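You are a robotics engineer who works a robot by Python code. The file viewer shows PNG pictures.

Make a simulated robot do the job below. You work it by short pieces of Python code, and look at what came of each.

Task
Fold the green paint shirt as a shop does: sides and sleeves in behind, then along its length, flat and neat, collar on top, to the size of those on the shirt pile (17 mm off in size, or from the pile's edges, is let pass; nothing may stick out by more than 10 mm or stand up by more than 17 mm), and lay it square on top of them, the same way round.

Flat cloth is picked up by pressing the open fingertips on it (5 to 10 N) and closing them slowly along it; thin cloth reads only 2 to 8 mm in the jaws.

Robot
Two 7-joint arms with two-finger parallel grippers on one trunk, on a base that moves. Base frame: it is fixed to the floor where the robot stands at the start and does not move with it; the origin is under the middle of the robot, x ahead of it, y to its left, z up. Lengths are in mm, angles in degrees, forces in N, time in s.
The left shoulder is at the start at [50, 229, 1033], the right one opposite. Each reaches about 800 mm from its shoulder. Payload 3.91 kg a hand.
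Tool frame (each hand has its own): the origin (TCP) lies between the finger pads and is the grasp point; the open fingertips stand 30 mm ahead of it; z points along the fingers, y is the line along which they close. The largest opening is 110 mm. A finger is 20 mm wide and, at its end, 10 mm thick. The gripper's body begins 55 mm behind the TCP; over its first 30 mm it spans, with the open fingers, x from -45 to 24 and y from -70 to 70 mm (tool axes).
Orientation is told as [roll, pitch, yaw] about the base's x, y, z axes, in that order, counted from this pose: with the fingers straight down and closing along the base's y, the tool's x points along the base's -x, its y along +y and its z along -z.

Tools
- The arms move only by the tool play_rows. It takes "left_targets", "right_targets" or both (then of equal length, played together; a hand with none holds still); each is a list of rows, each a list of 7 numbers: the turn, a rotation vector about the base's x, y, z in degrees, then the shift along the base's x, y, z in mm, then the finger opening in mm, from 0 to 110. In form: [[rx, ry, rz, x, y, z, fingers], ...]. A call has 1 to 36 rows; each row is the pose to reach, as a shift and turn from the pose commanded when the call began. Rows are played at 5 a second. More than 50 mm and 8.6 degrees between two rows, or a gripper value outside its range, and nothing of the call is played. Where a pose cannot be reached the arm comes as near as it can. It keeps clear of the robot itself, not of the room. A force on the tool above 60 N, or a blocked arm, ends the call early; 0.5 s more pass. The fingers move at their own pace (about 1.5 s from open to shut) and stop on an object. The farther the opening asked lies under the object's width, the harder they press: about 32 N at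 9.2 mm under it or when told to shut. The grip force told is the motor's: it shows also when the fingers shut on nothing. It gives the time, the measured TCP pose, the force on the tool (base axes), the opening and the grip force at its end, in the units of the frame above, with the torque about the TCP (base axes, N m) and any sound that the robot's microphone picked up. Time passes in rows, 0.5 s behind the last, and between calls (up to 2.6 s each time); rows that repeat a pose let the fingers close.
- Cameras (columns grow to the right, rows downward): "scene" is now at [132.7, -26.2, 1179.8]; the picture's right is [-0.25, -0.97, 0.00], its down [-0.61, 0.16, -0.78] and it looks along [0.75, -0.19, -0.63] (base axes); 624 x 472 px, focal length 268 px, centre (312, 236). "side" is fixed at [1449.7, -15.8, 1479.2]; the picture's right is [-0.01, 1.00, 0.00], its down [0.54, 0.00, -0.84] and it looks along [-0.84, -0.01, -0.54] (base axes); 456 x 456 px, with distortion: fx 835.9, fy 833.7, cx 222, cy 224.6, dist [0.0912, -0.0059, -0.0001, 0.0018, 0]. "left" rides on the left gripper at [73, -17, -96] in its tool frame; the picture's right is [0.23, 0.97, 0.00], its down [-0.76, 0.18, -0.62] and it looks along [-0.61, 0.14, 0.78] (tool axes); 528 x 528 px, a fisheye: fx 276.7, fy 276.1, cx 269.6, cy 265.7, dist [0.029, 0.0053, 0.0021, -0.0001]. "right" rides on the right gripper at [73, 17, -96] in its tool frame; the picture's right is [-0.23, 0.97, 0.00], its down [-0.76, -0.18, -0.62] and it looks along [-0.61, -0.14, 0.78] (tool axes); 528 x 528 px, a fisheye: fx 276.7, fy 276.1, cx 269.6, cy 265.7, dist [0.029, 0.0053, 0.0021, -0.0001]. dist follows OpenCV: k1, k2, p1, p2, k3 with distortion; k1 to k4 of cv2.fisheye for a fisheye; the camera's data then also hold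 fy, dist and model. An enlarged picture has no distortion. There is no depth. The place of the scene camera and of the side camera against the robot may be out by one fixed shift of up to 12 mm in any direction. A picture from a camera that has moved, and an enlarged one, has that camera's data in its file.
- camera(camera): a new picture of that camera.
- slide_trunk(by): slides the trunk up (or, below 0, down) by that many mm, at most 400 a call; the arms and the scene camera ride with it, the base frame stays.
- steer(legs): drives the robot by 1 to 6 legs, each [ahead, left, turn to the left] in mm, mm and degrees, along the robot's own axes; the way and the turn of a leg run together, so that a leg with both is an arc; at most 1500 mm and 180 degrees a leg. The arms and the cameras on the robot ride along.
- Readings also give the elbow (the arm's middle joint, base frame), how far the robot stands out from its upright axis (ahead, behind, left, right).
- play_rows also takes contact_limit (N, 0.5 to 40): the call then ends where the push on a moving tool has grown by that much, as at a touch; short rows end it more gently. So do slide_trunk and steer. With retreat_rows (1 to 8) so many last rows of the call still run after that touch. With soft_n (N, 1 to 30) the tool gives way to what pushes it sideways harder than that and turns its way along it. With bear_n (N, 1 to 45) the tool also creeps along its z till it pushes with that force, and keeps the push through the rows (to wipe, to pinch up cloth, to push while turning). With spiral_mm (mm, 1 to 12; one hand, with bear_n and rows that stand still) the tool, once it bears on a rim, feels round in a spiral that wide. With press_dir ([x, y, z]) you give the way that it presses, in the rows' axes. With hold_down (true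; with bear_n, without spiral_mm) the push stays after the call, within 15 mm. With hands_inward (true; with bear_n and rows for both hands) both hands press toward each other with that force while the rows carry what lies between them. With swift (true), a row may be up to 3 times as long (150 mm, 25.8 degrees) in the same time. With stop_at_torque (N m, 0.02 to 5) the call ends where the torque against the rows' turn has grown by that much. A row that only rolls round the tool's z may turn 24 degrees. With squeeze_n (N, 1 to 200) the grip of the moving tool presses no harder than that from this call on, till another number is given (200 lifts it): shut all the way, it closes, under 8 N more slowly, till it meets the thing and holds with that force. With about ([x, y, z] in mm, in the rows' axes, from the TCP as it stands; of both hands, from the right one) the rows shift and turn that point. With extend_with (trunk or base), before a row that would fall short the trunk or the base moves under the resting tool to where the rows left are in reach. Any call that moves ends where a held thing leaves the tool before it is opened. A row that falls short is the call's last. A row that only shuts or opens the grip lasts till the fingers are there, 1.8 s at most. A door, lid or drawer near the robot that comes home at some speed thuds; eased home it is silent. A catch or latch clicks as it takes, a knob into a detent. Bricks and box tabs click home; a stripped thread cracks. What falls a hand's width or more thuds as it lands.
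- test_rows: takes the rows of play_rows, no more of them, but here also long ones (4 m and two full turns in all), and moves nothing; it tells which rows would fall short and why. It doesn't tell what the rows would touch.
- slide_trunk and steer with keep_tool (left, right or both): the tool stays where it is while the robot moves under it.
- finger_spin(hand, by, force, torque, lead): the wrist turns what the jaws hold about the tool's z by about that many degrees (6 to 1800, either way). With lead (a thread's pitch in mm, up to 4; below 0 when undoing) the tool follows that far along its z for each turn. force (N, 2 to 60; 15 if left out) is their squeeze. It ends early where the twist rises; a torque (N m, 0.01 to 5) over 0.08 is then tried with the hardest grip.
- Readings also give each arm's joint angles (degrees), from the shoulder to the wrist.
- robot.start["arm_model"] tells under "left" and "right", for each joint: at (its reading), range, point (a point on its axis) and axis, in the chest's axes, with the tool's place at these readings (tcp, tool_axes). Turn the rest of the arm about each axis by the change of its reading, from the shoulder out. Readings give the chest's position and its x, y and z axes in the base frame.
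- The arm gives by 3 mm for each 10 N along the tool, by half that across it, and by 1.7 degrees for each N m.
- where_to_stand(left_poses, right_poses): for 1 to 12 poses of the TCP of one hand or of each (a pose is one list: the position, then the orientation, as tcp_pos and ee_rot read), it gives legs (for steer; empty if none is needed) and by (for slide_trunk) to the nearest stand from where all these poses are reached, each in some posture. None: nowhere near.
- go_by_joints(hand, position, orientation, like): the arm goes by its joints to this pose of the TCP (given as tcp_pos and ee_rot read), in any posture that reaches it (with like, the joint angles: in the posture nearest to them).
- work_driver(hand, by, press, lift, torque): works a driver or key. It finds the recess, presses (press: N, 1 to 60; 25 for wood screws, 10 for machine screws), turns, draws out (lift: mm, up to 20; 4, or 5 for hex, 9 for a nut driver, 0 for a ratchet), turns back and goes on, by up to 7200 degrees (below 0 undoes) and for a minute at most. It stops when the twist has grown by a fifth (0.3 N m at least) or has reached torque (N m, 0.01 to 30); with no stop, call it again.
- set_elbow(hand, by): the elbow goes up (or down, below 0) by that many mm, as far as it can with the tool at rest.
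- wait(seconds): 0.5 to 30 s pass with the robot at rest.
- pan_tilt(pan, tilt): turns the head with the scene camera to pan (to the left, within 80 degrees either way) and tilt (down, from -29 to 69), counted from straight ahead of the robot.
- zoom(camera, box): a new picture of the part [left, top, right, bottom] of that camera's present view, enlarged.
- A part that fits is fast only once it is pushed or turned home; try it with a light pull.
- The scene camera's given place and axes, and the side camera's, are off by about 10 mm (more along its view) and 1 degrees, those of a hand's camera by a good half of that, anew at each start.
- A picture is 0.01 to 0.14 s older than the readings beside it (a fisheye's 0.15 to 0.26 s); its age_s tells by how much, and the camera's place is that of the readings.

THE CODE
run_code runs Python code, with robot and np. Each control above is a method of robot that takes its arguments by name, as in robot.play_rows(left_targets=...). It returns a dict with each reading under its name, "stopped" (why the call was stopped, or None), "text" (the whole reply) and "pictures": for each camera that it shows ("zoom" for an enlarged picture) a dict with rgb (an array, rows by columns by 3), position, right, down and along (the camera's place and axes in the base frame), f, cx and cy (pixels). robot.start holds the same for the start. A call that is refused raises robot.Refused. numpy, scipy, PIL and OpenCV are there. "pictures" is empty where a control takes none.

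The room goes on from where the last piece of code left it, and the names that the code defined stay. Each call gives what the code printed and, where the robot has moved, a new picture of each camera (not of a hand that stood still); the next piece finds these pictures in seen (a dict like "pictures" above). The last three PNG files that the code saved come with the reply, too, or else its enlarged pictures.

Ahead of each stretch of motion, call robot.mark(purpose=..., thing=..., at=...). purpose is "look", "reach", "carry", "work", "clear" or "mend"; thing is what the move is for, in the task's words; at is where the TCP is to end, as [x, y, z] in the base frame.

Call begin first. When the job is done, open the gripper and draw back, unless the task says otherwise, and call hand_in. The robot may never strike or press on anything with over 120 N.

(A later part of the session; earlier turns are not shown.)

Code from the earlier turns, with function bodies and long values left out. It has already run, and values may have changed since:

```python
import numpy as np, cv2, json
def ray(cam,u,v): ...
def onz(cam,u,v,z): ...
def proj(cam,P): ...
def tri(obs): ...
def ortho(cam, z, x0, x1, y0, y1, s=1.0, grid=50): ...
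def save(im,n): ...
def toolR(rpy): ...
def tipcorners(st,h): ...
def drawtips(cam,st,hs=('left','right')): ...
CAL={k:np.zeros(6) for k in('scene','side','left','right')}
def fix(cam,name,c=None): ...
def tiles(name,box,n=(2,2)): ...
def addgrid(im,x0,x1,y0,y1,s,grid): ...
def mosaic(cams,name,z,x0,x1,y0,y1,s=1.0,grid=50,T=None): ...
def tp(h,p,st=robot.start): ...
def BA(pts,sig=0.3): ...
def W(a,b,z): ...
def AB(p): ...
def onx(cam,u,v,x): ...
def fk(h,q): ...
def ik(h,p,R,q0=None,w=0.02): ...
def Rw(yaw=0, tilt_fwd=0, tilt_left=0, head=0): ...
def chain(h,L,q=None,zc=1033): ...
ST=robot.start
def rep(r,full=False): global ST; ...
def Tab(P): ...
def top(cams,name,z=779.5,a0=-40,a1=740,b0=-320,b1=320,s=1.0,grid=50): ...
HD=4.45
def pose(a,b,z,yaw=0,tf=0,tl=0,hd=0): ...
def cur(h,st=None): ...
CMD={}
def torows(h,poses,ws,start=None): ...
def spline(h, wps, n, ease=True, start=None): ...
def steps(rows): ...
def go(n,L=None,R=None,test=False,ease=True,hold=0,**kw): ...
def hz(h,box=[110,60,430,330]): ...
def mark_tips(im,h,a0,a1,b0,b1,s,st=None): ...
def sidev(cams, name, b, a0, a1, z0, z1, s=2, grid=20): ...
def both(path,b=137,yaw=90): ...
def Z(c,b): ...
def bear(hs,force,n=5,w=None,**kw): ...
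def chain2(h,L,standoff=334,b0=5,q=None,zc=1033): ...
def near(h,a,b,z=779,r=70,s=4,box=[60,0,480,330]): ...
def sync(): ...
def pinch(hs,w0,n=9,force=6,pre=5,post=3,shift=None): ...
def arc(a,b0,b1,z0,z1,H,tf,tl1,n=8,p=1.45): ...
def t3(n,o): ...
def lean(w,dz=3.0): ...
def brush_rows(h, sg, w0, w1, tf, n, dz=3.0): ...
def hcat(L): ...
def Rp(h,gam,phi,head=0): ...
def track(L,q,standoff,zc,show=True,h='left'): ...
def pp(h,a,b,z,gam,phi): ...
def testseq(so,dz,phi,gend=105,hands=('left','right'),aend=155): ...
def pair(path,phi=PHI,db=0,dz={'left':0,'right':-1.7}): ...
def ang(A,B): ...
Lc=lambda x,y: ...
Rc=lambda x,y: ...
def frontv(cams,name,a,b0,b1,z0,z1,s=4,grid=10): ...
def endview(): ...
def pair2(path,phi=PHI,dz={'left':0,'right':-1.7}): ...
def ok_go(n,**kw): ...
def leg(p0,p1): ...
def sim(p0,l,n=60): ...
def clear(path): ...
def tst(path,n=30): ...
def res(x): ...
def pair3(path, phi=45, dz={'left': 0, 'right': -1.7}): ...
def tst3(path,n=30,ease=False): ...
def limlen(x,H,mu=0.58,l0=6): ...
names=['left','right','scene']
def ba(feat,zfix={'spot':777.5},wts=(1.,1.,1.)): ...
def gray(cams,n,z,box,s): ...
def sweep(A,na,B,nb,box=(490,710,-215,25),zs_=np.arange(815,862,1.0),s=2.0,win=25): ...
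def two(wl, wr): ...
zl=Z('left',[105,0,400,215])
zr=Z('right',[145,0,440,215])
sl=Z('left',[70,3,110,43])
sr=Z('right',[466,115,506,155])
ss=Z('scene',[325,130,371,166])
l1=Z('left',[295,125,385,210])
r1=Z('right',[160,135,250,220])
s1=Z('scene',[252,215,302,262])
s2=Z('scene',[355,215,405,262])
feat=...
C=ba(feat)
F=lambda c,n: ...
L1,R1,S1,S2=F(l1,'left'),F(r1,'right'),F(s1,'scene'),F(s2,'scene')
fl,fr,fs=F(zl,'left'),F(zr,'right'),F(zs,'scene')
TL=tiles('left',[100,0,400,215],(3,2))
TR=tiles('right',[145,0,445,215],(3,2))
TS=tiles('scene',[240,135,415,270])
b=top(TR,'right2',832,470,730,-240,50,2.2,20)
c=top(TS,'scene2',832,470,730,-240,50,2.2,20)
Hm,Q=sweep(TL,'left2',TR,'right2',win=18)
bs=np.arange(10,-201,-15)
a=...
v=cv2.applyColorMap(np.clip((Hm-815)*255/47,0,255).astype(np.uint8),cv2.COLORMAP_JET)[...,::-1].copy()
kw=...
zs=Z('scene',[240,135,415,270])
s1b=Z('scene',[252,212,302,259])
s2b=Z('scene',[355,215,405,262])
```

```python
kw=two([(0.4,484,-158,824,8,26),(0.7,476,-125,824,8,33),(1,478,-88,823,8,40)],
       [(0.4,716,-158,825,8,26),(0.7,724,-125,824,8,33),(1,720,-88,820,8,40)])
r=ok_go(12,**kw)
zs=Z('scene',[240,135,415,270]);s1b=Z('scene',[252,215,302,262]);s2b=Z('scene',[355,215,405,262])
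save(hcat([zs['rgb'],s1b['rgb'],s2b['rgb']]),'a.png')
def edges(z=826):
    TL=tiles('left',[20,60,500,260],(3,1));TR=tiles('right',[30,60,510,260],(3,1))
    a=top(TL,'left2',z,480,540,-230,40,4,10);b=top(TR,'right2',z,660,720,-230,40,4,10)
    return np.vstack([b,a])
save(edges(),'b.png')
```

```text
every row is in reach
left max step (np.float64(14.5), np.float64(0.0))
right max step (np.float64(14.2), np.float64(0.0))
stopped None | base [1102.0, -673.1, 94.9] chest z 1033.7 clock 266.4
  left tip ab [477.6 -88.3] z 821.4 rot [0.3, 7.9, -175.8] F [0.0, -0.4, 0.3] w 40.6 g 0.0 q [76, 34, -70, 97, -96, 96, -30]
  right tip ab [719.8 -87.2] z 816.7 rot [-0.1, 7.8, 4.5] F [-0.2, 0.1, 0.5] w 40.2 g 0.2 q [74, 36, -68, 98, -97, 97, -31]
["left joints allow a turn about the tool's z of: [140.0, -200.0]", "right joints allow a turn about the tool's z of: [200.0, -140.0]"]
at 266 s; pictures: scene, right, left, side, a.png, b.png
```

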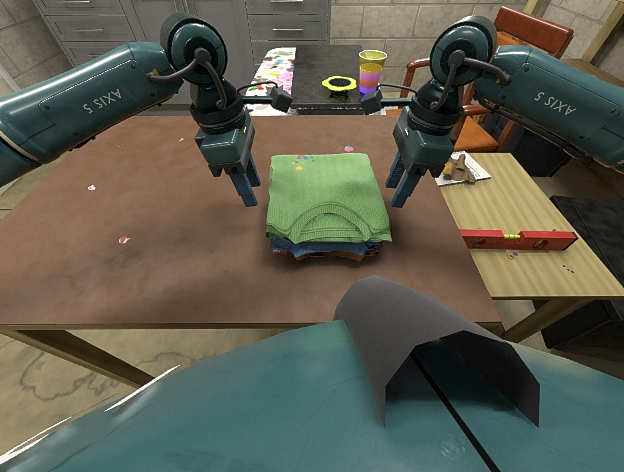

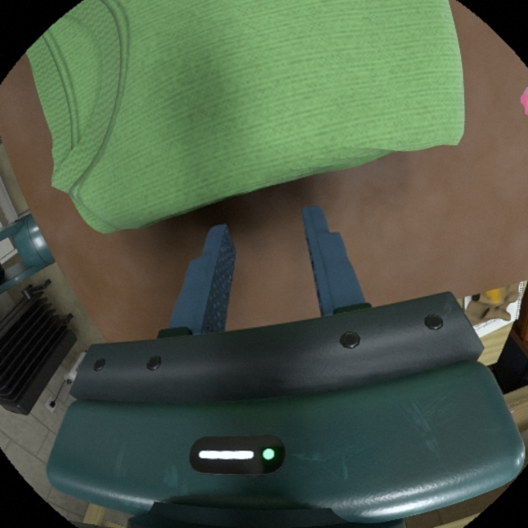

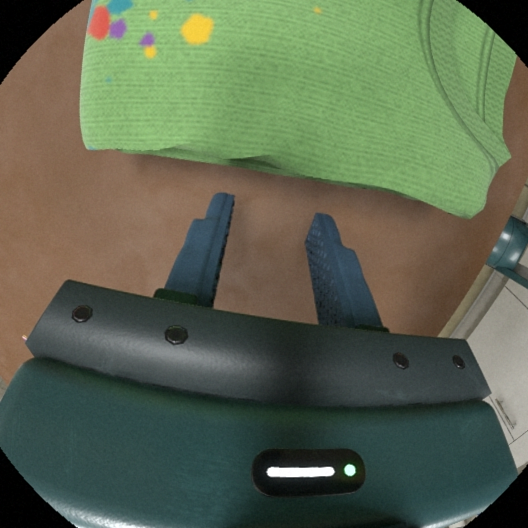

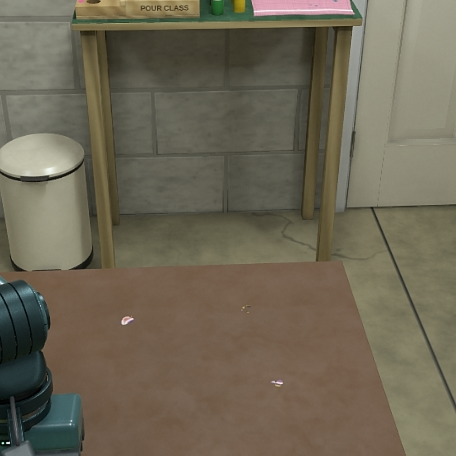

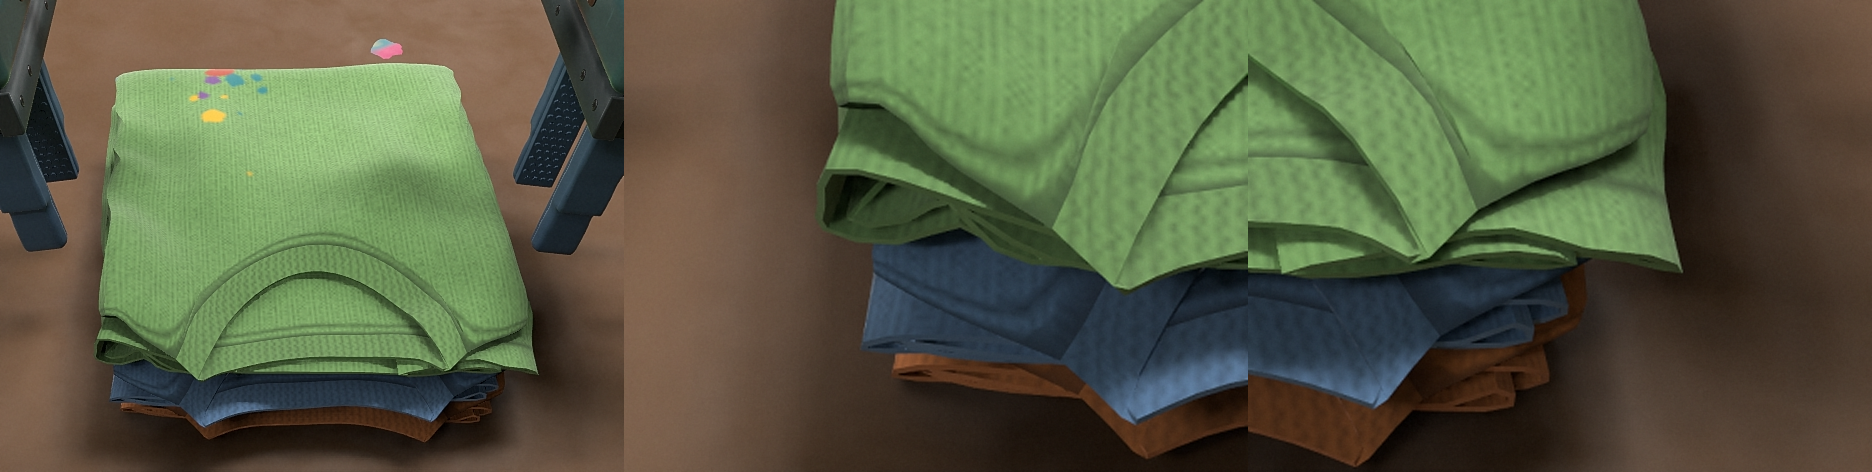

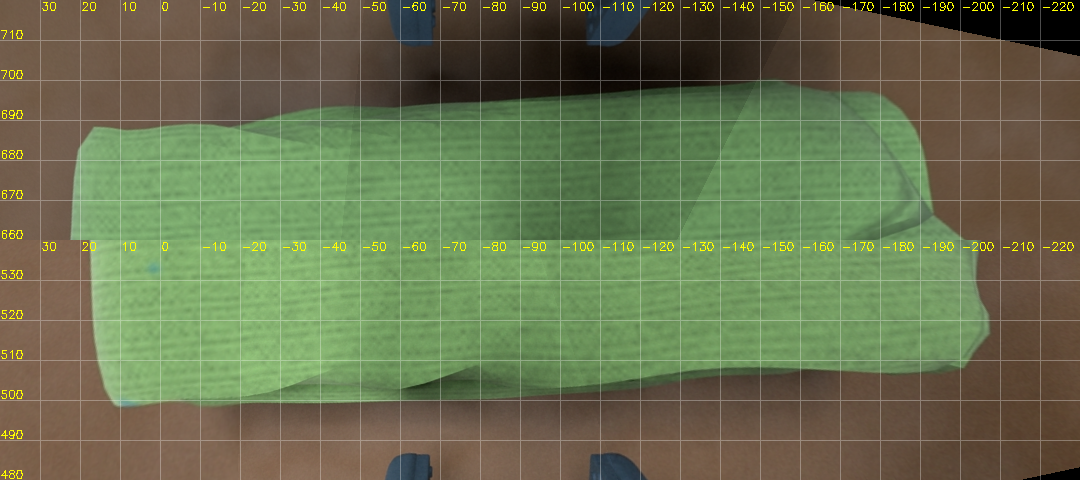

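```python
kw=two([(0.3,487,-88,823.5,8,40),(1,505,-88,823.5,8,40)],[(0.3,710,-88,823.5,8,40),(1,691,-88,823.5,8,40)])
r=ok_go(8,contact_limit=3,**kw)
zs=Z('scene',[240,135,415,270]);save(zs['rgb'],'c.png')
kw=two([(0.45,482,-86,824,8,40),(0.75,476,-55,824,8,36),(1,480,-22,823.5,8,32)],
       [(0.45,714,-90,824,8,40),(0.75,724,-125,820,6,30),(1,720,-157,815,4,20)])
r=ok_go(11,**kw)
zs=Z('scene',[240,135,415,270]);save(zs['rgb'],'a.png')
save(edges(),'b.png')
```

```text
every row is in reach
left max step (np.float64(4.3), np.float64(0.0))
right max step (np.float64(4.7), np.float64(0.0))
stopped None | base [1102.0, -673.1, 94.9] chest z 1033.7 clock 268.3
  left tip ab [504.5 -87.3] z 821.2 rot [0.2, 7.9, -175.7] F [-0.6, -0.3, 0.3] w 40.2 g 0.0 q [77, 30, -71, 95, -97, 96, -28]
  right tip ab [691.3 -87.5] z 820.8 rot [-0.1, 7.8, 4.4] F [-0.2, 0.4, 0.7] w 40.2 g 0.0 q [75, 32, -69, 96, -98, 97, -28]
["left joints allow a turn about the tool's z of: [140.0, -200.0]", "right joints allow a turn about the tool's z of: [200.0, -140.0]"]
every row is in reach
left max step (np.float64(14.6), np.float64(0.0))
right max step (np.float64(17.0), np.float64(0.8))
stopped None | base [1102.0, -673.1, 94.9] chest z 1033.7 clock 271.3
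  left tip ab [480.1 -21.8] z 821.9 rot [-0.1, 8.0, -175.9] F [-0.3, -0.3, 0.1] w 32.0 g 0.0 q [79, 26, -71, 78, -98, 95, -41]
  right tip ab [ 720.4 -156.4] z 811.6 rot [0.0, 3.8, 4.4] F [-0.3, -0.1, 0.3] w 19.5 g 0.1 q [73, 40, -70, 114, -98, 100, -19]
["left joints allow a turn about the tool's z of: [130.0, -210.0]", "right joints allow a turn about the tool's z of: [190.0, -150.0]"]
at 271 s; pictures: scene, right, left, side, c.png, a.png, b.png
```

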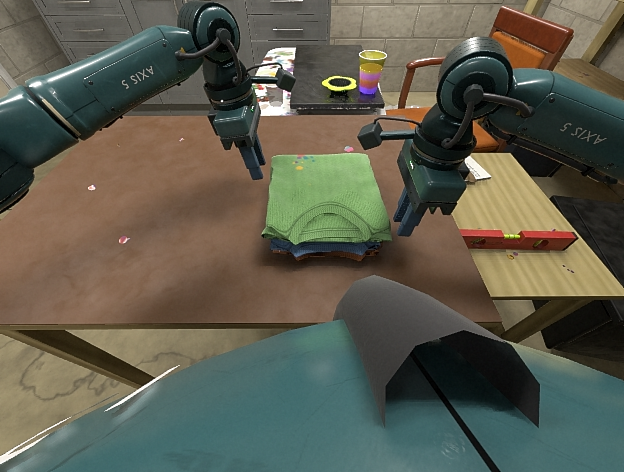

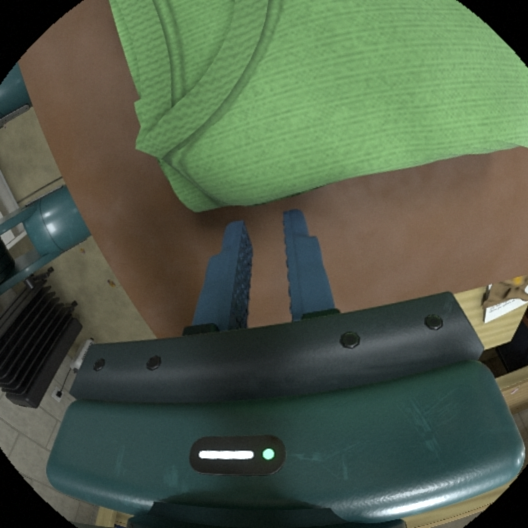

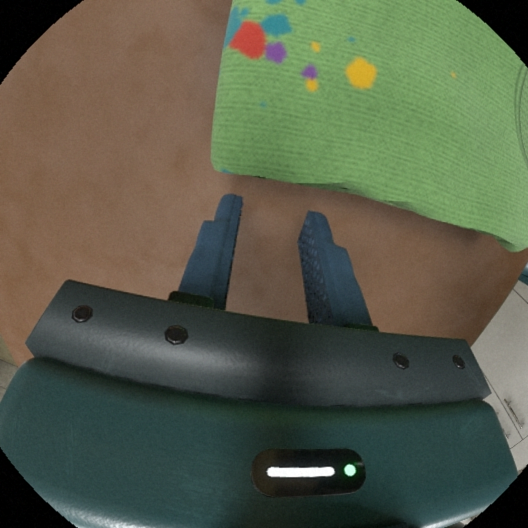

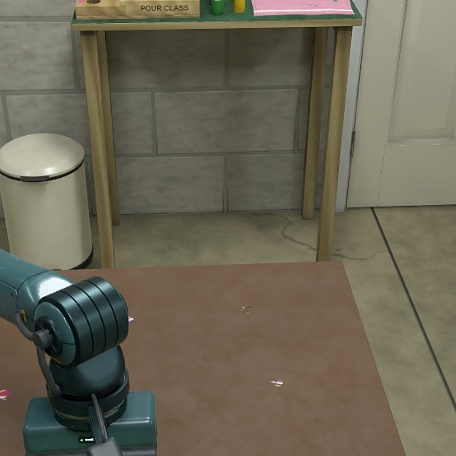

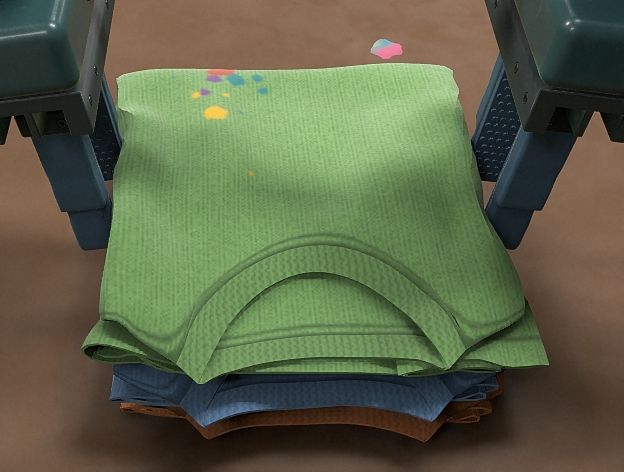

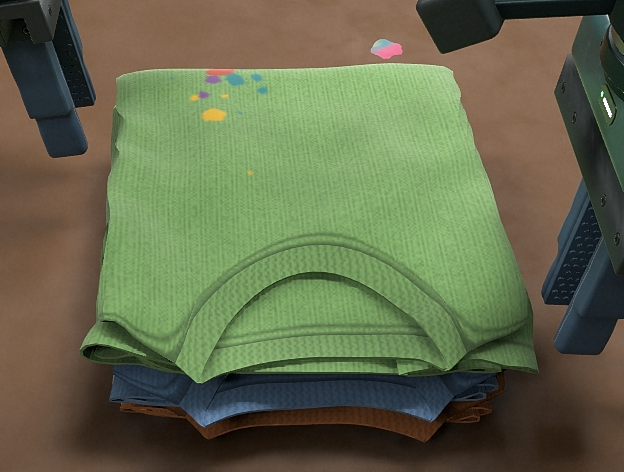

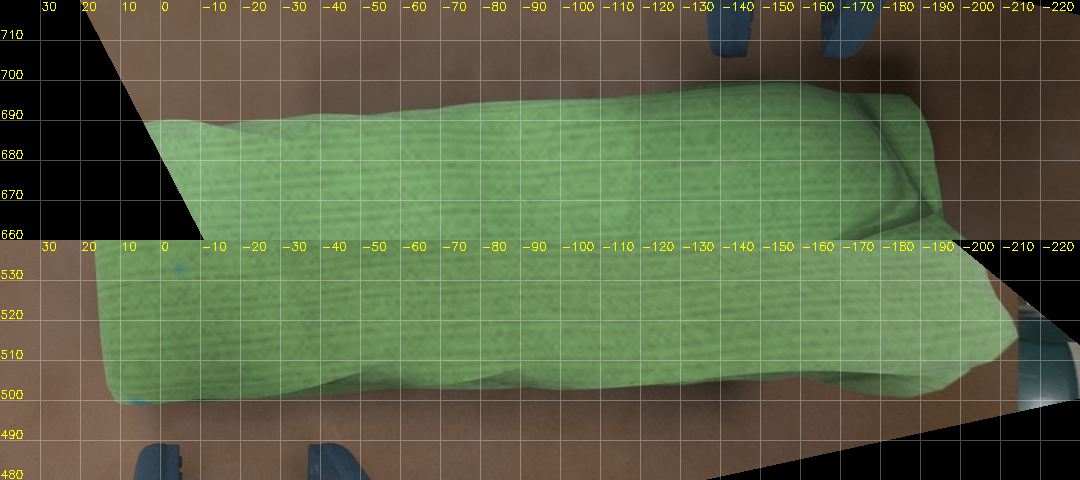

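```python
kw=two([(0.3,489,-20,823.5,8,32),(0.55,496,-18,823.5,8,32),(1,507,-18,823.5,8,32)],
       [(0.3,704,-157,814,6,20),(0.55,702,-157,823.5,8,20),(1,688,-157,824,8,20)])
r=ok_go(13,contact_limit=3,**kw)
zs=Z('scene',[240,135,415,270]);save(zs['rgb'],'c.png')
kw=two([(0.35,482,-20,824,8,32),(0.7,474,-100,824,8,29),(1,480,-163,823.5,8,26)],
       [(0.35,714,-157,825,8,20),(1,722,-157,824,8,20)])
r=ok_go(14,**kw)
zs=Z('scene',[240,135,415,270]);save(zs['rgb'],'a.png')
save(edges(),'b.png')
```

```text
every row is in reach
left max step (np.float64(2.9), np.float64(0.0))
right max step (np.float64(5.0), np.float64(0.8))
stopped None | base [1102.0, -673.1, 94.9] chest z 1033.7 clock 274.3
  left tip ab [506.3 -17.7] z 821.8 rot [-0.1, 7.9, -175.9] F [-0.4, -0.3, 0.5] w 32.0 g 0.1 q [80, 22, -72, 75, -98, 95, -40]
  right tip ab [ 687.3 -156.3] z 820.8 rot [0.0, 7.7, 4.3] F [0.1, 0.0, 0.7] w 19.5 g 0.1 q [73, 36, -69, 113, -97, 98, -17]
["left joints allow a turn about the tool's z of: [130.0, -210.0]", "right joints allow a turn about the tool's z of: [190.0, -150.0]"]
every row is in reach
left max step (np.float64(26.5), np.float64(0.0))
right max step (np.float64(5.9), np.float64(0.0))
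stopped None | base [1102.0, -673.1, 94.9] chest z 1033.7 clock 277.6
  left tip ab [ 479.2 -162.3] z 821.6 rot [0.1, 8.0, -175.8] F [-0.1, -0.1, 0.2] w 26.1 g 0.1 q [74, 40, -70, 115, -95, 96, -18]
  right tip ab [ 722.  -157.1] z 820.9 rot [0.0, 7.7, 4.3] F [-0.5, 0.4, 0.7] w 19.5 g 0.2 q [72, 42, -67, 115, -95, 98, -21]
["left joints allow a turn about the tool's z of: [150.0, -190.0]", "right joints allow a turn about the tool's z of: [190.0, -150.0]"]
at 278 s; pictures: scene, right, left, side, c.png, a.png, b.png
```

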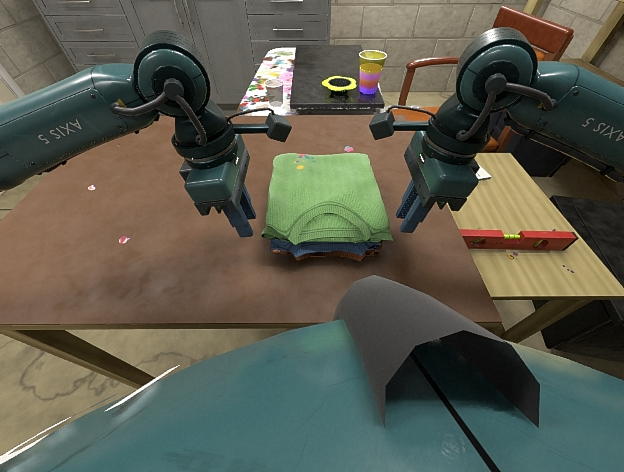

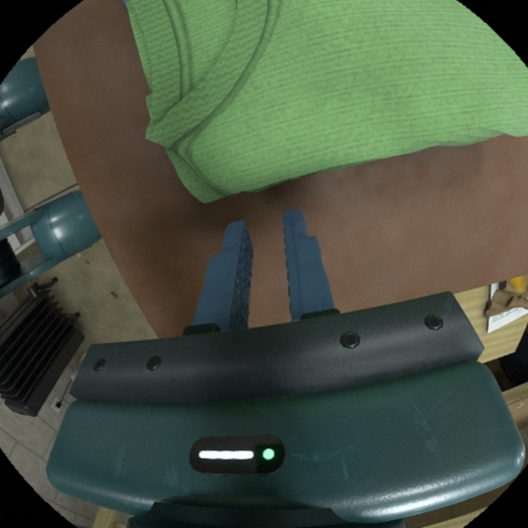

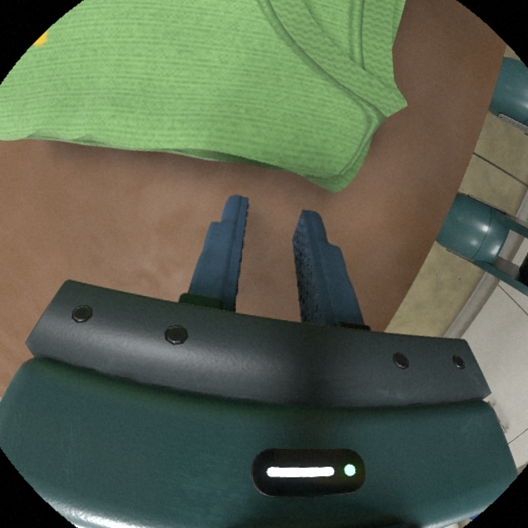

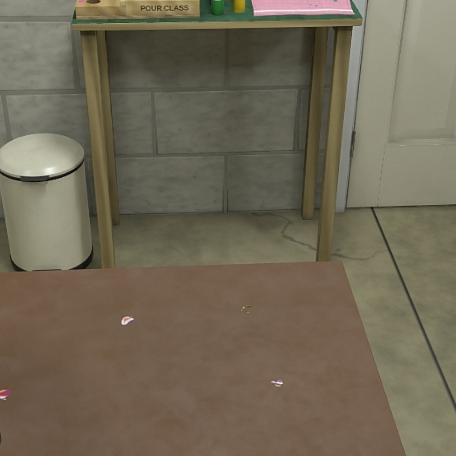

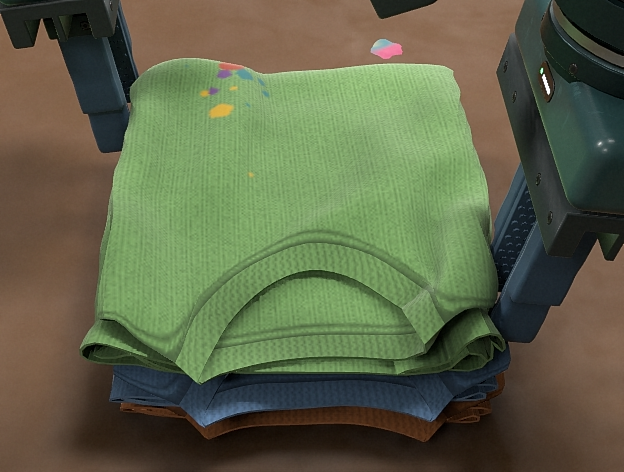

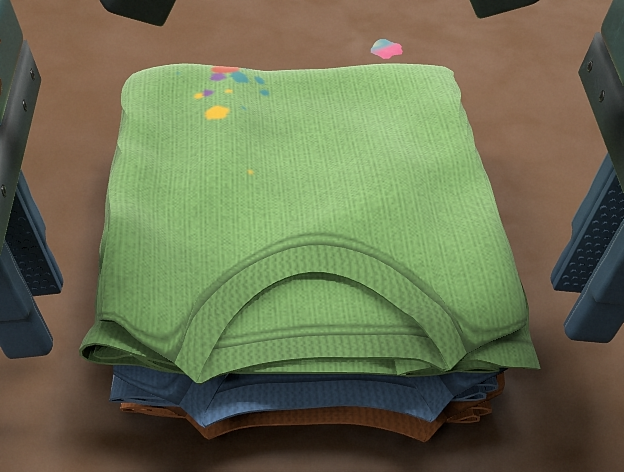

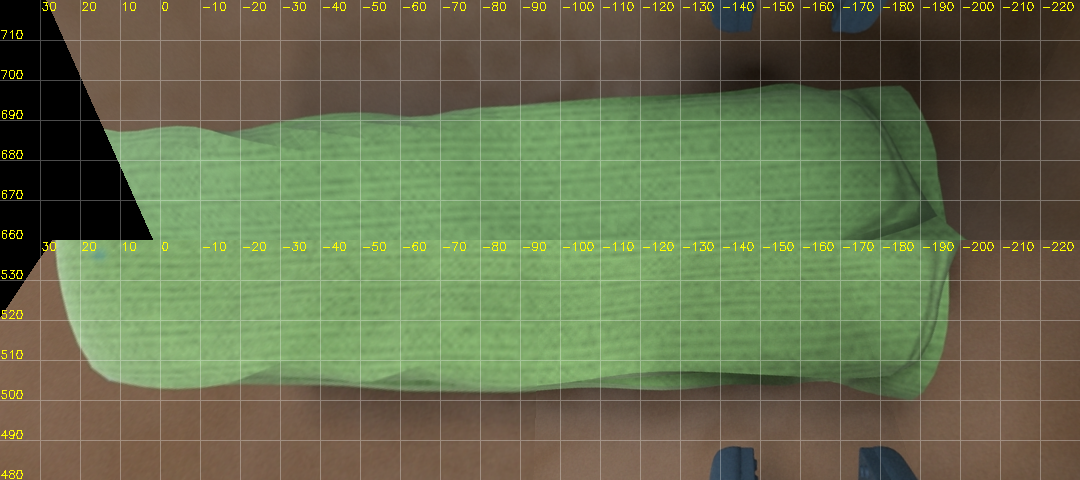

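```python
kw=two([(0.35,487,-163,823.5,8,26),(0.7,500,-163,823.5,8,26),(1,508,-163,823.5,8,26)],
       [(0.25,714,-165,839,4,16),(0.45,703,-168,836,2,16),(0.8,702.5,-168,813,2,16),(1,700.5,-168,812,2,16)])
r=ok_go(16,contact_limit=3.5,**kw)
zs=Z('scene',[240,135,415,270]);save(zs['rgb'],'c.png')
```

```text
every row is in reach
left max step (np.float64(3.3), np.float64(0.0))
right max step (np.float64(7.0), np.float64(1.0))
stopped stopped in row 13 (right hand): the force on the tool changed by as much as was asked; the commanded pose now lies on the row's line, as far along as the tool got | base [1102.0, -673.1, 94.9] chest z 1034.4 clock 280.9
  left tip ab [ 502.1 -162.8] z 822.1 rot [0.2, 8.0, -175.8] F [-0.3, -0.3, 0.2] w 26.1 g 0.1 q [74, 36, -71, 113, -96, 96, -16]
  right tip ab [ 702.9 -167.6] z 811.6 rot [0.1, 1.7, 4.3] F [-0.1, 0.3, 0.4] w 15.6 g 0.1 q [77, 37, -76, 115, -97, 98, -14]
["left joints allow a turn about the tool's z of: [150.0, -190.0]", "right joints allow a turn about the tool's z of: [190.0, -150.0]", "stopped in row 13 (right hand): the force on the tool changed by as much as was asked; the commanded pose now lies on the row's line, as far along as the tool got"]
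at 281 s; pictures: scene, right, left, side, c.png
```

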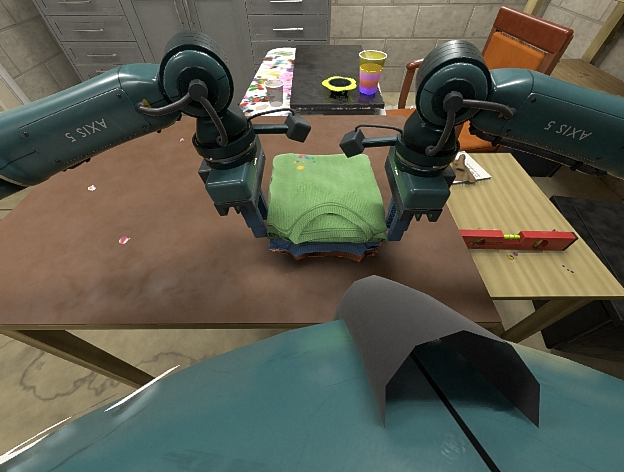

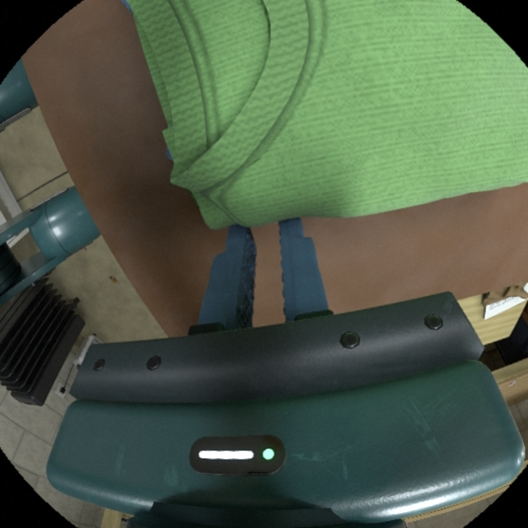

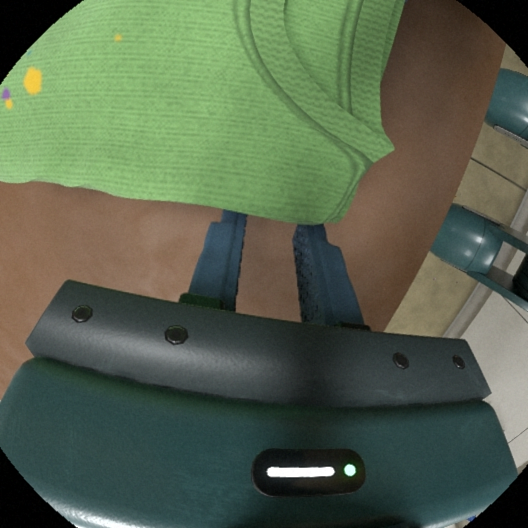

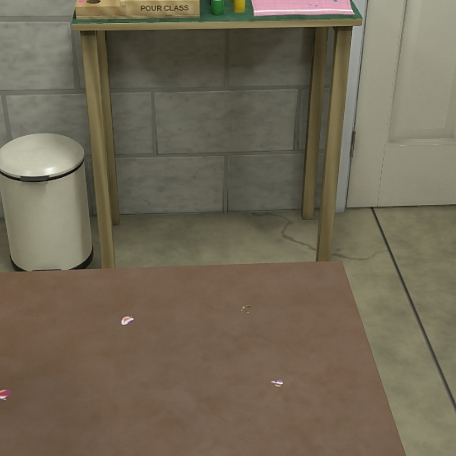

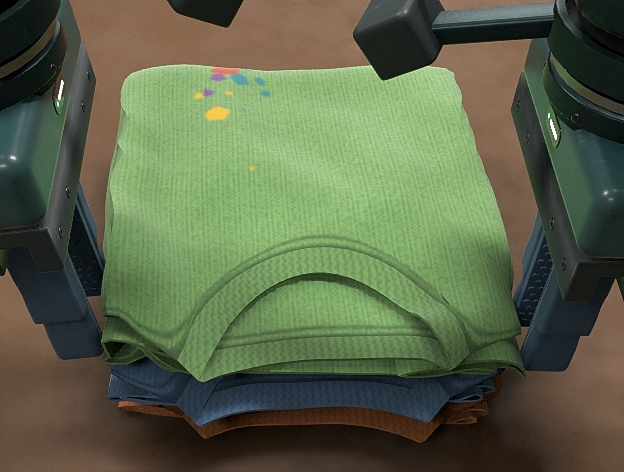

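```python
CMD.clear()
kw=two([(1,508,-163,823.5,8,26)],[(1,702,-168,814,2,16)])
r=ok_go(4,contact_limit=3,**kw)
robot.mark(purpose='clear',thing='green paint shirt',at=[float(x) for x in W(452,-110,940)])
kw=two([(0.3,484,-163,824.5,8,26),(0.6,472,-148,858,16,26),(1,468,-110,915,33,26)],[(0.3,716,-168,817,3,16),(0.6,728,-148,858,16,20),(1,732,-110,915,33,26)])
r=ok_go(13,**kw)
zs=Z('scene',[240,135,415,270])
zl=Z('left',[115,0,410,225]);zr=Z('right',[135,0,430,225])
save(hcat([zl['rgb'],zr['rgb'],zs['rgb']]),'a.png')
```

```text
every row is in reach
left max step (np.float64(1.8), np.float64(0.1))
right max step (np.float64(0.3), np.float64(0.1))
stopped None | base [1102.0, -673.1, 94.9] chest z 1034.4 clock 282.1
  left tip ab [ 507.8 -162.4] z 823.1 rot [0.2, 8.0, -175.4] F [-0.3, -0.3, 0.3] w 26.1 g 0.1 q [74, 35, -71, 113, -96, 97, -15]
  right tip ab [ 703.  -167.6] z 811.8 rot [0.1, 2.2, 4.3] F [-0.1, 0.0, 0.6] w 15.6 g 0.1 q [77, 37, -75, 115, -96, 98, -14]
["left joints allow a turn about the tool's z of: [150.0, -190.0]", "right joints allow a turn about the tool's z of: [190.0, -150.0]"]
every row is in reach
left max step (np.float64(16.0), np.float64(3.9))
right max step (np.float64(19.6), np.float64(4.3))
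stopped None | base [1102.0, -673.1, 94.9] chest z 1034.4 clock 285.2
  left tip ab [ 468.  -109.9] z 914.8 rot [0.0, 32.7, -175.3] F [0.1, -0.6, 0.2] w 26.1 g 0.1 q [73, 47, -55, 103, -77, 88, -35]
  right tip ab [ 732.6 -109.9] z 913.6 rot [-0.1, 33.1, 4.4] F [-0.3, 0.3, 0.5] w 25.7 g 0.0 q [74, 51, -57, 103, -74, 86, -38]
["left joints allow a turn about the tool's z of: [130.0, -210.0]", "right joints allow a turn about the tool's z of: [210.0, -130.0]"]
at 285 s; pictures: scene, right, left, side, a.png
```

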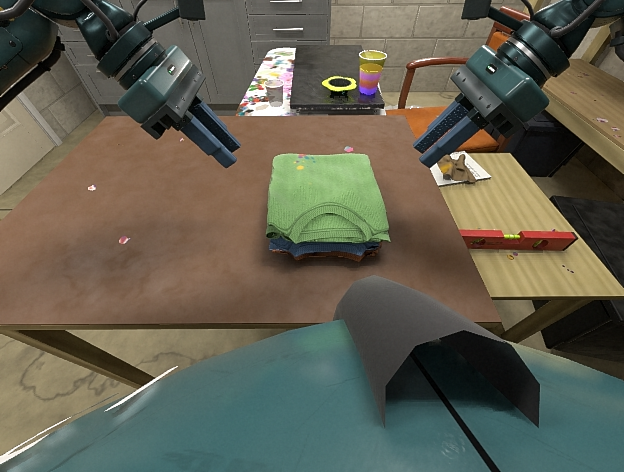

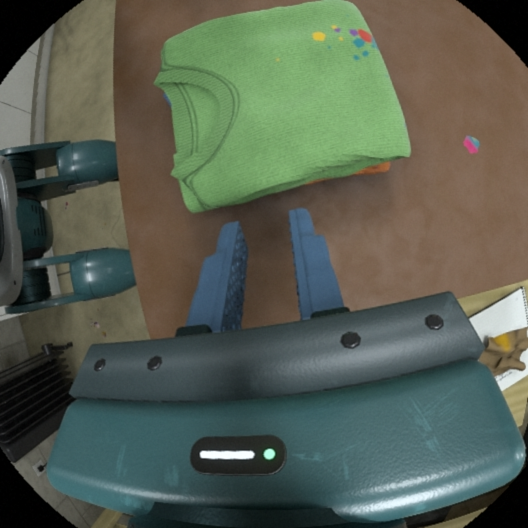

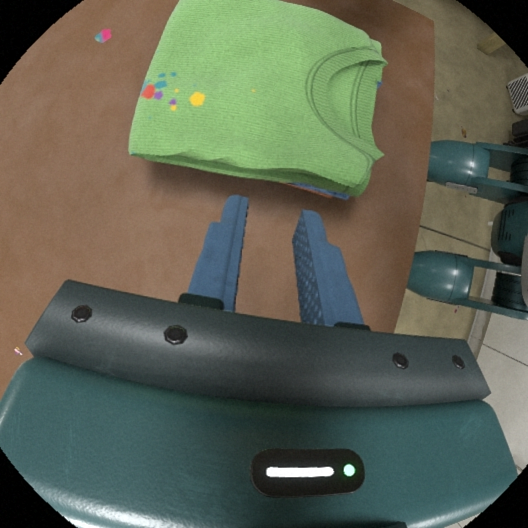

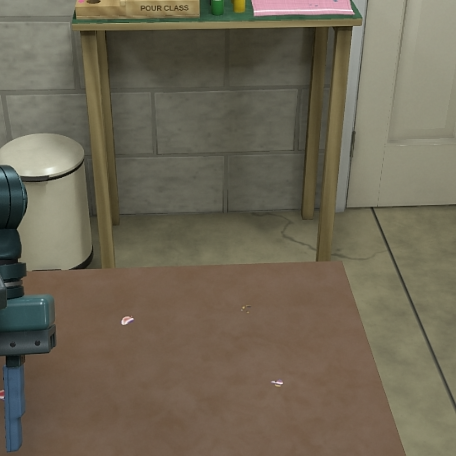

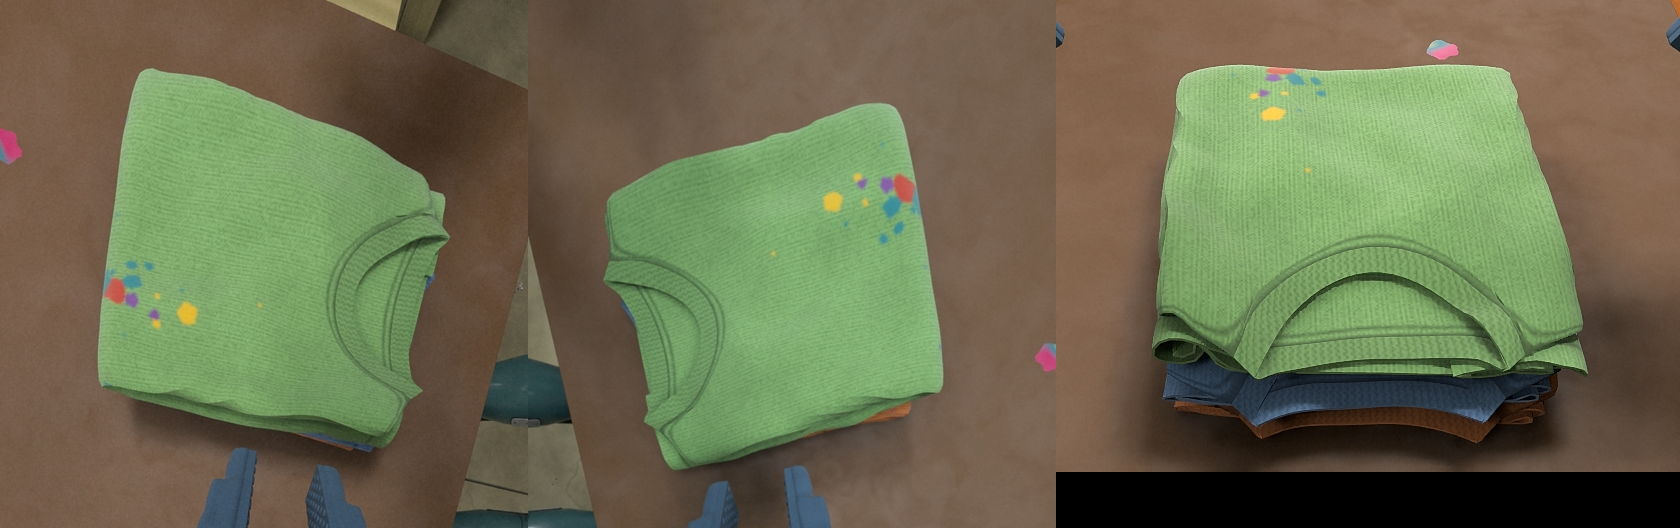

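```python
sl=Z('left',[83,15,123,55]);sr=Z('right',[452,124,492,164]);ss=Z('scene',[325,130,371,166])
def blob(c):
    im=c['rgb'].astype(int);hsv=cv2.cvtColor(c['rgb'],cv2.COLOR_RGB2HSV)
    m=((hsv[...,0]>150)&(hsv[...,0]<176)&(hsv[...,1]>70))|((hsv[...,0]>75)&(hsv[...,0]<150)&(hsv[...,1]>35))
    m=cv2.morphologyEx(m.astype(np.uint8),cv2.MORPH_CLOSE,np.ones((15,15),np.uint8));n,lab,st,ce=cv2.connectedComponentsWithStats(m)
    i=1+st[1:,4].argmax();x,y,w,h=st[i,:4];return (c,x+w/2,y+h/2)
sp=[blob(sl),blob(sr),blob(ss)];print([s[1:] for s in sp])
feat={'spot':sp,
 'yel':[(zl,187.5,313.5),(zr,833-528,202),(zs,1273-1056,114)],
 'tiny':[(zl,260,305.5),(zr,773.5-528,253.5),(zs,1308-1056,170)],
 'purp':[(zl,154,315),(zr,862-528,184),(zs,1264-1056,93)],
 'teal':[(zl,149,266.5),(zr,883.5-528,239),(zs,1321.5-1056,93.5)],
 'tipR':[(zl,449,237),(zr,644-528,424),(zs,1506-1056,370)],
 'tipL':[(zl,421,391),(zr,604-528,283),(zs,1258-1056,380)]}
C=ba(feat)
for n in names: CAL[n+'3']=C[n]
TL=tiles('left',[115,0,410,225],(3,2));TR=tiles('right',[135,0,430,225],(3,2));TS=tiles('scene',[240,135,415,270])
a=top(TL,'left3',830,470,730,-240,50,2.2,20);b=top(TR,'right3',830,470,730,-240,50,2.2,20);c=top(TS,'scene3',830,470,730,-240,50,2.2,20)
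save(hcat([a,b,c]),'b.png')
# silhouettes on a plane, per b
def sil(T,n,z):
    im=top(T,n,z,470,730,-240,50,2,10000).astype(int);g=(im[...,1]>im[...,0]+8)&(im[...,1]>im[...,2]+15)
    g=cv2.morphologyEx(g.astype(np.uint8),cv2.MORPH_OPEN,np.ones((3,3),np.uint8))>0
    lo=[];hi=[]
    for bb in bs:
        col=np.where(g[:,int((50-bb)*2)])[0];lo.append(730-(col.max()+1)/2 if len(col) else np.nan);hi.append(730-col.min()/2 if len(col) else np.nan)
    return np.array(lo),np.array(hi)
bs=np.arange(5,-191,-15);print('b    ',bs)
cam={n:fix(T[0],n+'3') for n,T in(('left',TL),('right',TR),('scene',TS))}
for n in cam: print(n,AB(cam[n]['position']).round(),cam[n]['position'][2].round())
Ll,Lh=sil(TL,'left3',826);Rl,Rh=sil(TR,'right3',824)
print('left edge ',Ll);print('right edge',Rh);print('width',Rh-Ll)
Hm,Q=sweep(TL,'left3',TR,'right3',win=18)
bs2=np.arange(10,-201,-15);print('   b',bs2)
for a in np.arange(695,499,-15): print(a,np.array([int(Hm[int((710-a)*2),int((25-b)*2)]) if Q[int((710-a)*2),int((25-b)*2)]>0.4 else 0 for b in bs2]))
```

```text
[(np.float64(294.0), np.float64(304.0)), (np.float64(235.0), np.float64(291.5)), (np.float64(324.0), np.float64(252.5))]
spot [666.5 123.4] 777.5
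yel [557.7 -38. ] 843.4
tiny [575.5 -80.4] 841.5
purp [552.2 -18.6] 842.4
teal [582.7  -8.6] 835.2
tipR [ 658.6 -198.7] 832.7
tipL [ 554.5 -204.6] 834.2
[[-1.54 -0.01  0.61  0.   -0.14 -0.33]
 [-1.1  -0.64  0.89 -0.01 -0.03  0.36]
 [ 1.11 -0.4  -1.   -0.07  0.02 -0.06]] rms 0.2959405828874078
b     [   5  -10  -25  -40  -55  -70  -85 -100 -115 -130 -145 -160 -175 -190]
left [458. -92.] 1055.0
right [739. -93.] 1062.0
scene [ 577. -441.] 1139.0
left edge  [505.5 503.5 503.5 503.5 502.5 502.5 503.  504.5 505.5 508.  510.  509.  511.  511. ]
right edge [684.5 685.5 687.5 691.5 692.5 691.  693.  694.5 695.  697.  697.5 696.5 697.  691.5]
width [179.  182.  184.  188.  190.  188.5 190.  190.  189.5 189.  187.5 187.5 186.  180.5]
   b [  10   -5  -20  -35  -50  -65  -80  -95 -110 -125 -140 -155 -170 -185 -200]
695 [861 850 833 853   0 835 834 834 834 832 829 827 826 820   0]
680 [834 839   0   0   0   0   0   0 841   0   0   0   0 830 832]
665 [835 819   0   0 826 845 846   0   0 841 840 836 837 834 834]
650 [837 842   0 840   0   0 848 817   0   0   0 835 817   0 832]
635 [846 861 837   0   0 845   0   0   0   0 837 815 826   0 826]
620 [859 861 836   0   0   0   0   0   0 838   0   0 822 825 827]
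605 [861 861 835 837   0 836   0 839   0 836   0 826 834 833 829]
590 [845 835 835 836 836   0 840 839 836 835   0 826 830 843 820]
575 [854 838   0   0   0   0 842   0 836 835 834   0 829 830 825]
560 [839 842 843 844 844 824 844   0   0   0 836 837 822   0 832]
545 [839 843 842 842 841   0 841 841   0 839   0   0 841   0 837]
530 [836 844   0 828   0   0   0   0   0   0   0   0   0 843 844]
515 [833 861   0 844   0   0   0 845 849 853 854 851 848 841 841]
500 [  0 836 836 836 835 836 836 839 841 843 842 840 840 842   0]
at 285 s; pictures: b.png
```

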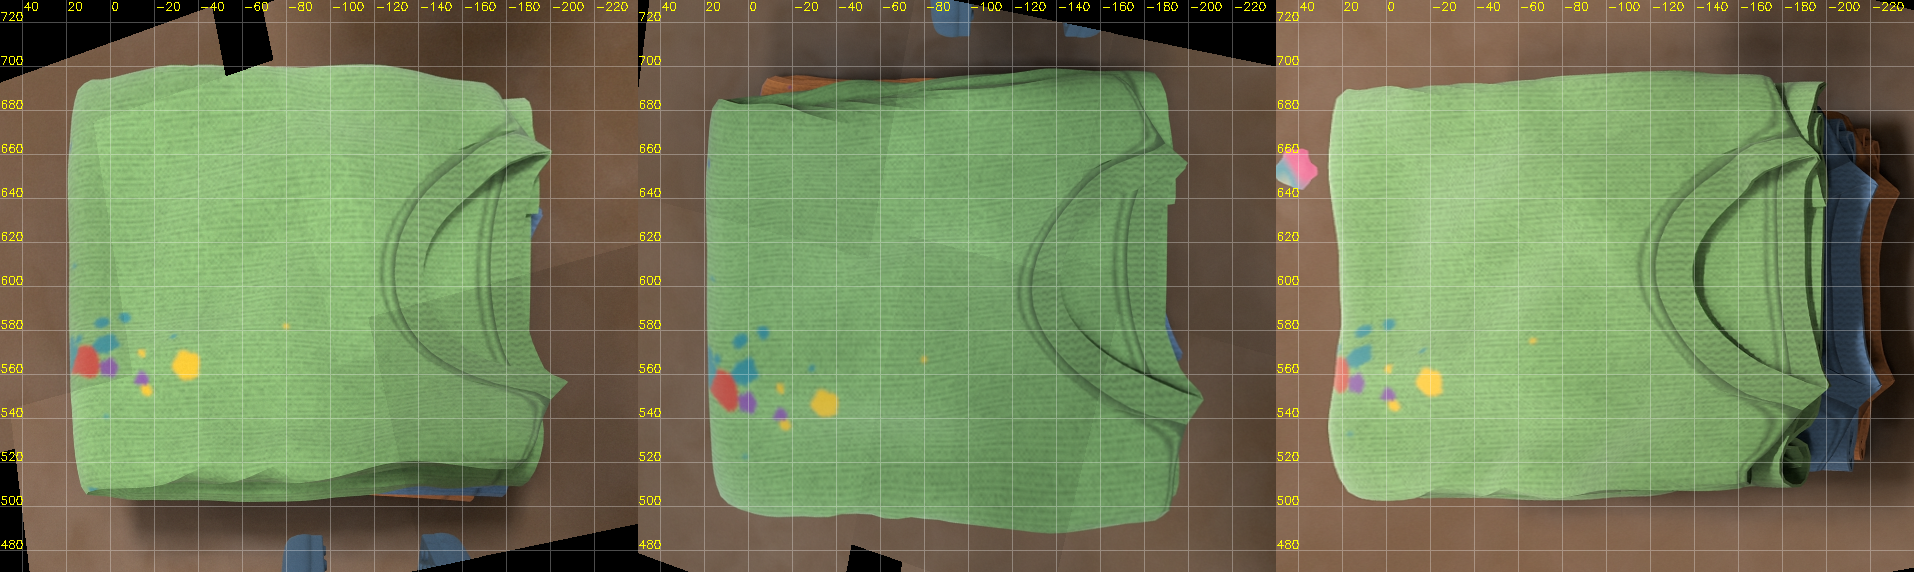

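```python
robot.mark(purpose='work',thing='green paint shirt',at=[float(x) for x in W(514,-130,863)])
Lp=lambda t,a,b,z,ph,w:(t,(W(a,b,z),Rp('left',90,ph,HD+90)),w)
r=ok_go(14,hold=2,contact_limit=5,L=[Lp(0.5,510,-128,868,20,26),Lp(0.72,518,-130,850,18,26),Lp(1,522,-130,833,18,26)])
zs=Z('scene',[240,135,415,270]);save(zs['rgb'],'c.png')
robot.mark(purpose='clear',thing='green paint shirt',at=[float(x) for x in W(452,-110,940)])
r=ok_go(11,L=[Lp(0.4,519,-130,866,19,26),Lp(1,468,-110,915,33,26)])
zs=Z('scene',[240,135,415,270])
zl=Z('left',[115,0,410,225]);zr=Z('right',[135,0,430,225])
save(hcat([zl['rgb'],zr['rgb'],zs['rgb']]),'a.png')
TL=tiles('left',[115,0,410,225],(3,2));TR=tiles('right',[135,0,430,225],(3,2));TS=tiles('scene',[240,135,415,270])
a=top(TL,'left3',830,470,730,-240,50,2.2,20);b=top(TR,'right3',830,470,730,-240,50,2.2,20);c=top(TS,'scene3',830,470,730,-240,50,2.2,20)
save(hcat([a,b,c]),'b.png')
Ll,Lh=sil(TL,'left3',826);Rl,Rh=sil(TR,'right3',824)
print('b',bs);print('left edge ',Ll);print('right edge',Rh);print('width',Rh-Ll)
Rl2,_=sil(TR,'right3',830);print('top of left edge, if at a=513:',(830+(513-Rl2)/((739-Rl2)/232)).round())
```

```text
every row is in reach
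left max step (np.float64(11.0), np.float64(2.4))
stopped None | base [1102.0, -673.1, 94.9] chest z 1034.4 clock 290.2
  left tip ab [ 521.8 -130. ] z 832.8 rot [0.0, 18.0, -175.5] F [-0.5, -0.5, 1.4] w 26.1 g 0.1 q [73, 36, -67, 107, -93, 89, -22]
  right tip ab [ 732.6 -109.9] z 913.6 rot [-0.1, 33.1, 4.4] F [-0.6, 0.2, 0.5] w 25.7 g 0.1 q [74, 51, -57, 103, -74, 86, -38]
["left joints allow a turn about the tool's z of: [150.0, -190.0]"]
every row is in reach
left max step (np.float64(14.4), np.float64(2.7))
stopped None | base [1102.0, -673.1, 94.9] chest z 1034.4 clock 292.9
  left tip ab [ 467.7 -109.3] z 914.8 rot [0.0, 32.9, -175.4] F [0.2, -0.4, 0.4] w 26.1 g 0.0 q [72, 47, -54, 103, -78, 88, -35]
  right tip ab [ 732.7 -109.8] z 913.5 rot [-0.1, 33.1, 4.4] F [-0.6, 0.3, 0.2] w 25.7 g 0.1 q [74, 51, -57, 103, -74, 86, -38]
["left joints allow a turn about the tool's z of: [130.0, -210.0]"]
b [   5  -10  -25  -40  -55  -70  -85 -100 -115 -130 -145 -160 -175 -190]
left edge  [505.  503.  503.  503.  502.5 502.5 502.5 503.5 504.  506.  507.  504.5 504.  507.5]
right edge [684.5 686.  687.5 691.5 692.5 691.  693.  695.  695.5 697.5 698.  697.  697.  691.5]
width [179.5 183.  184.5 188.5 190.  188.5 190.5 191.5 191.5 191.5 191.  192.5 193.  184. ]
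top of left edge, if at a=513: [844. 847. 846. 846. 845. 846. 845. 845. 845. 846. 844. 844. 845. 838.]
at 293 s; pictures: scene, side, c.png, a.png, b.png
```

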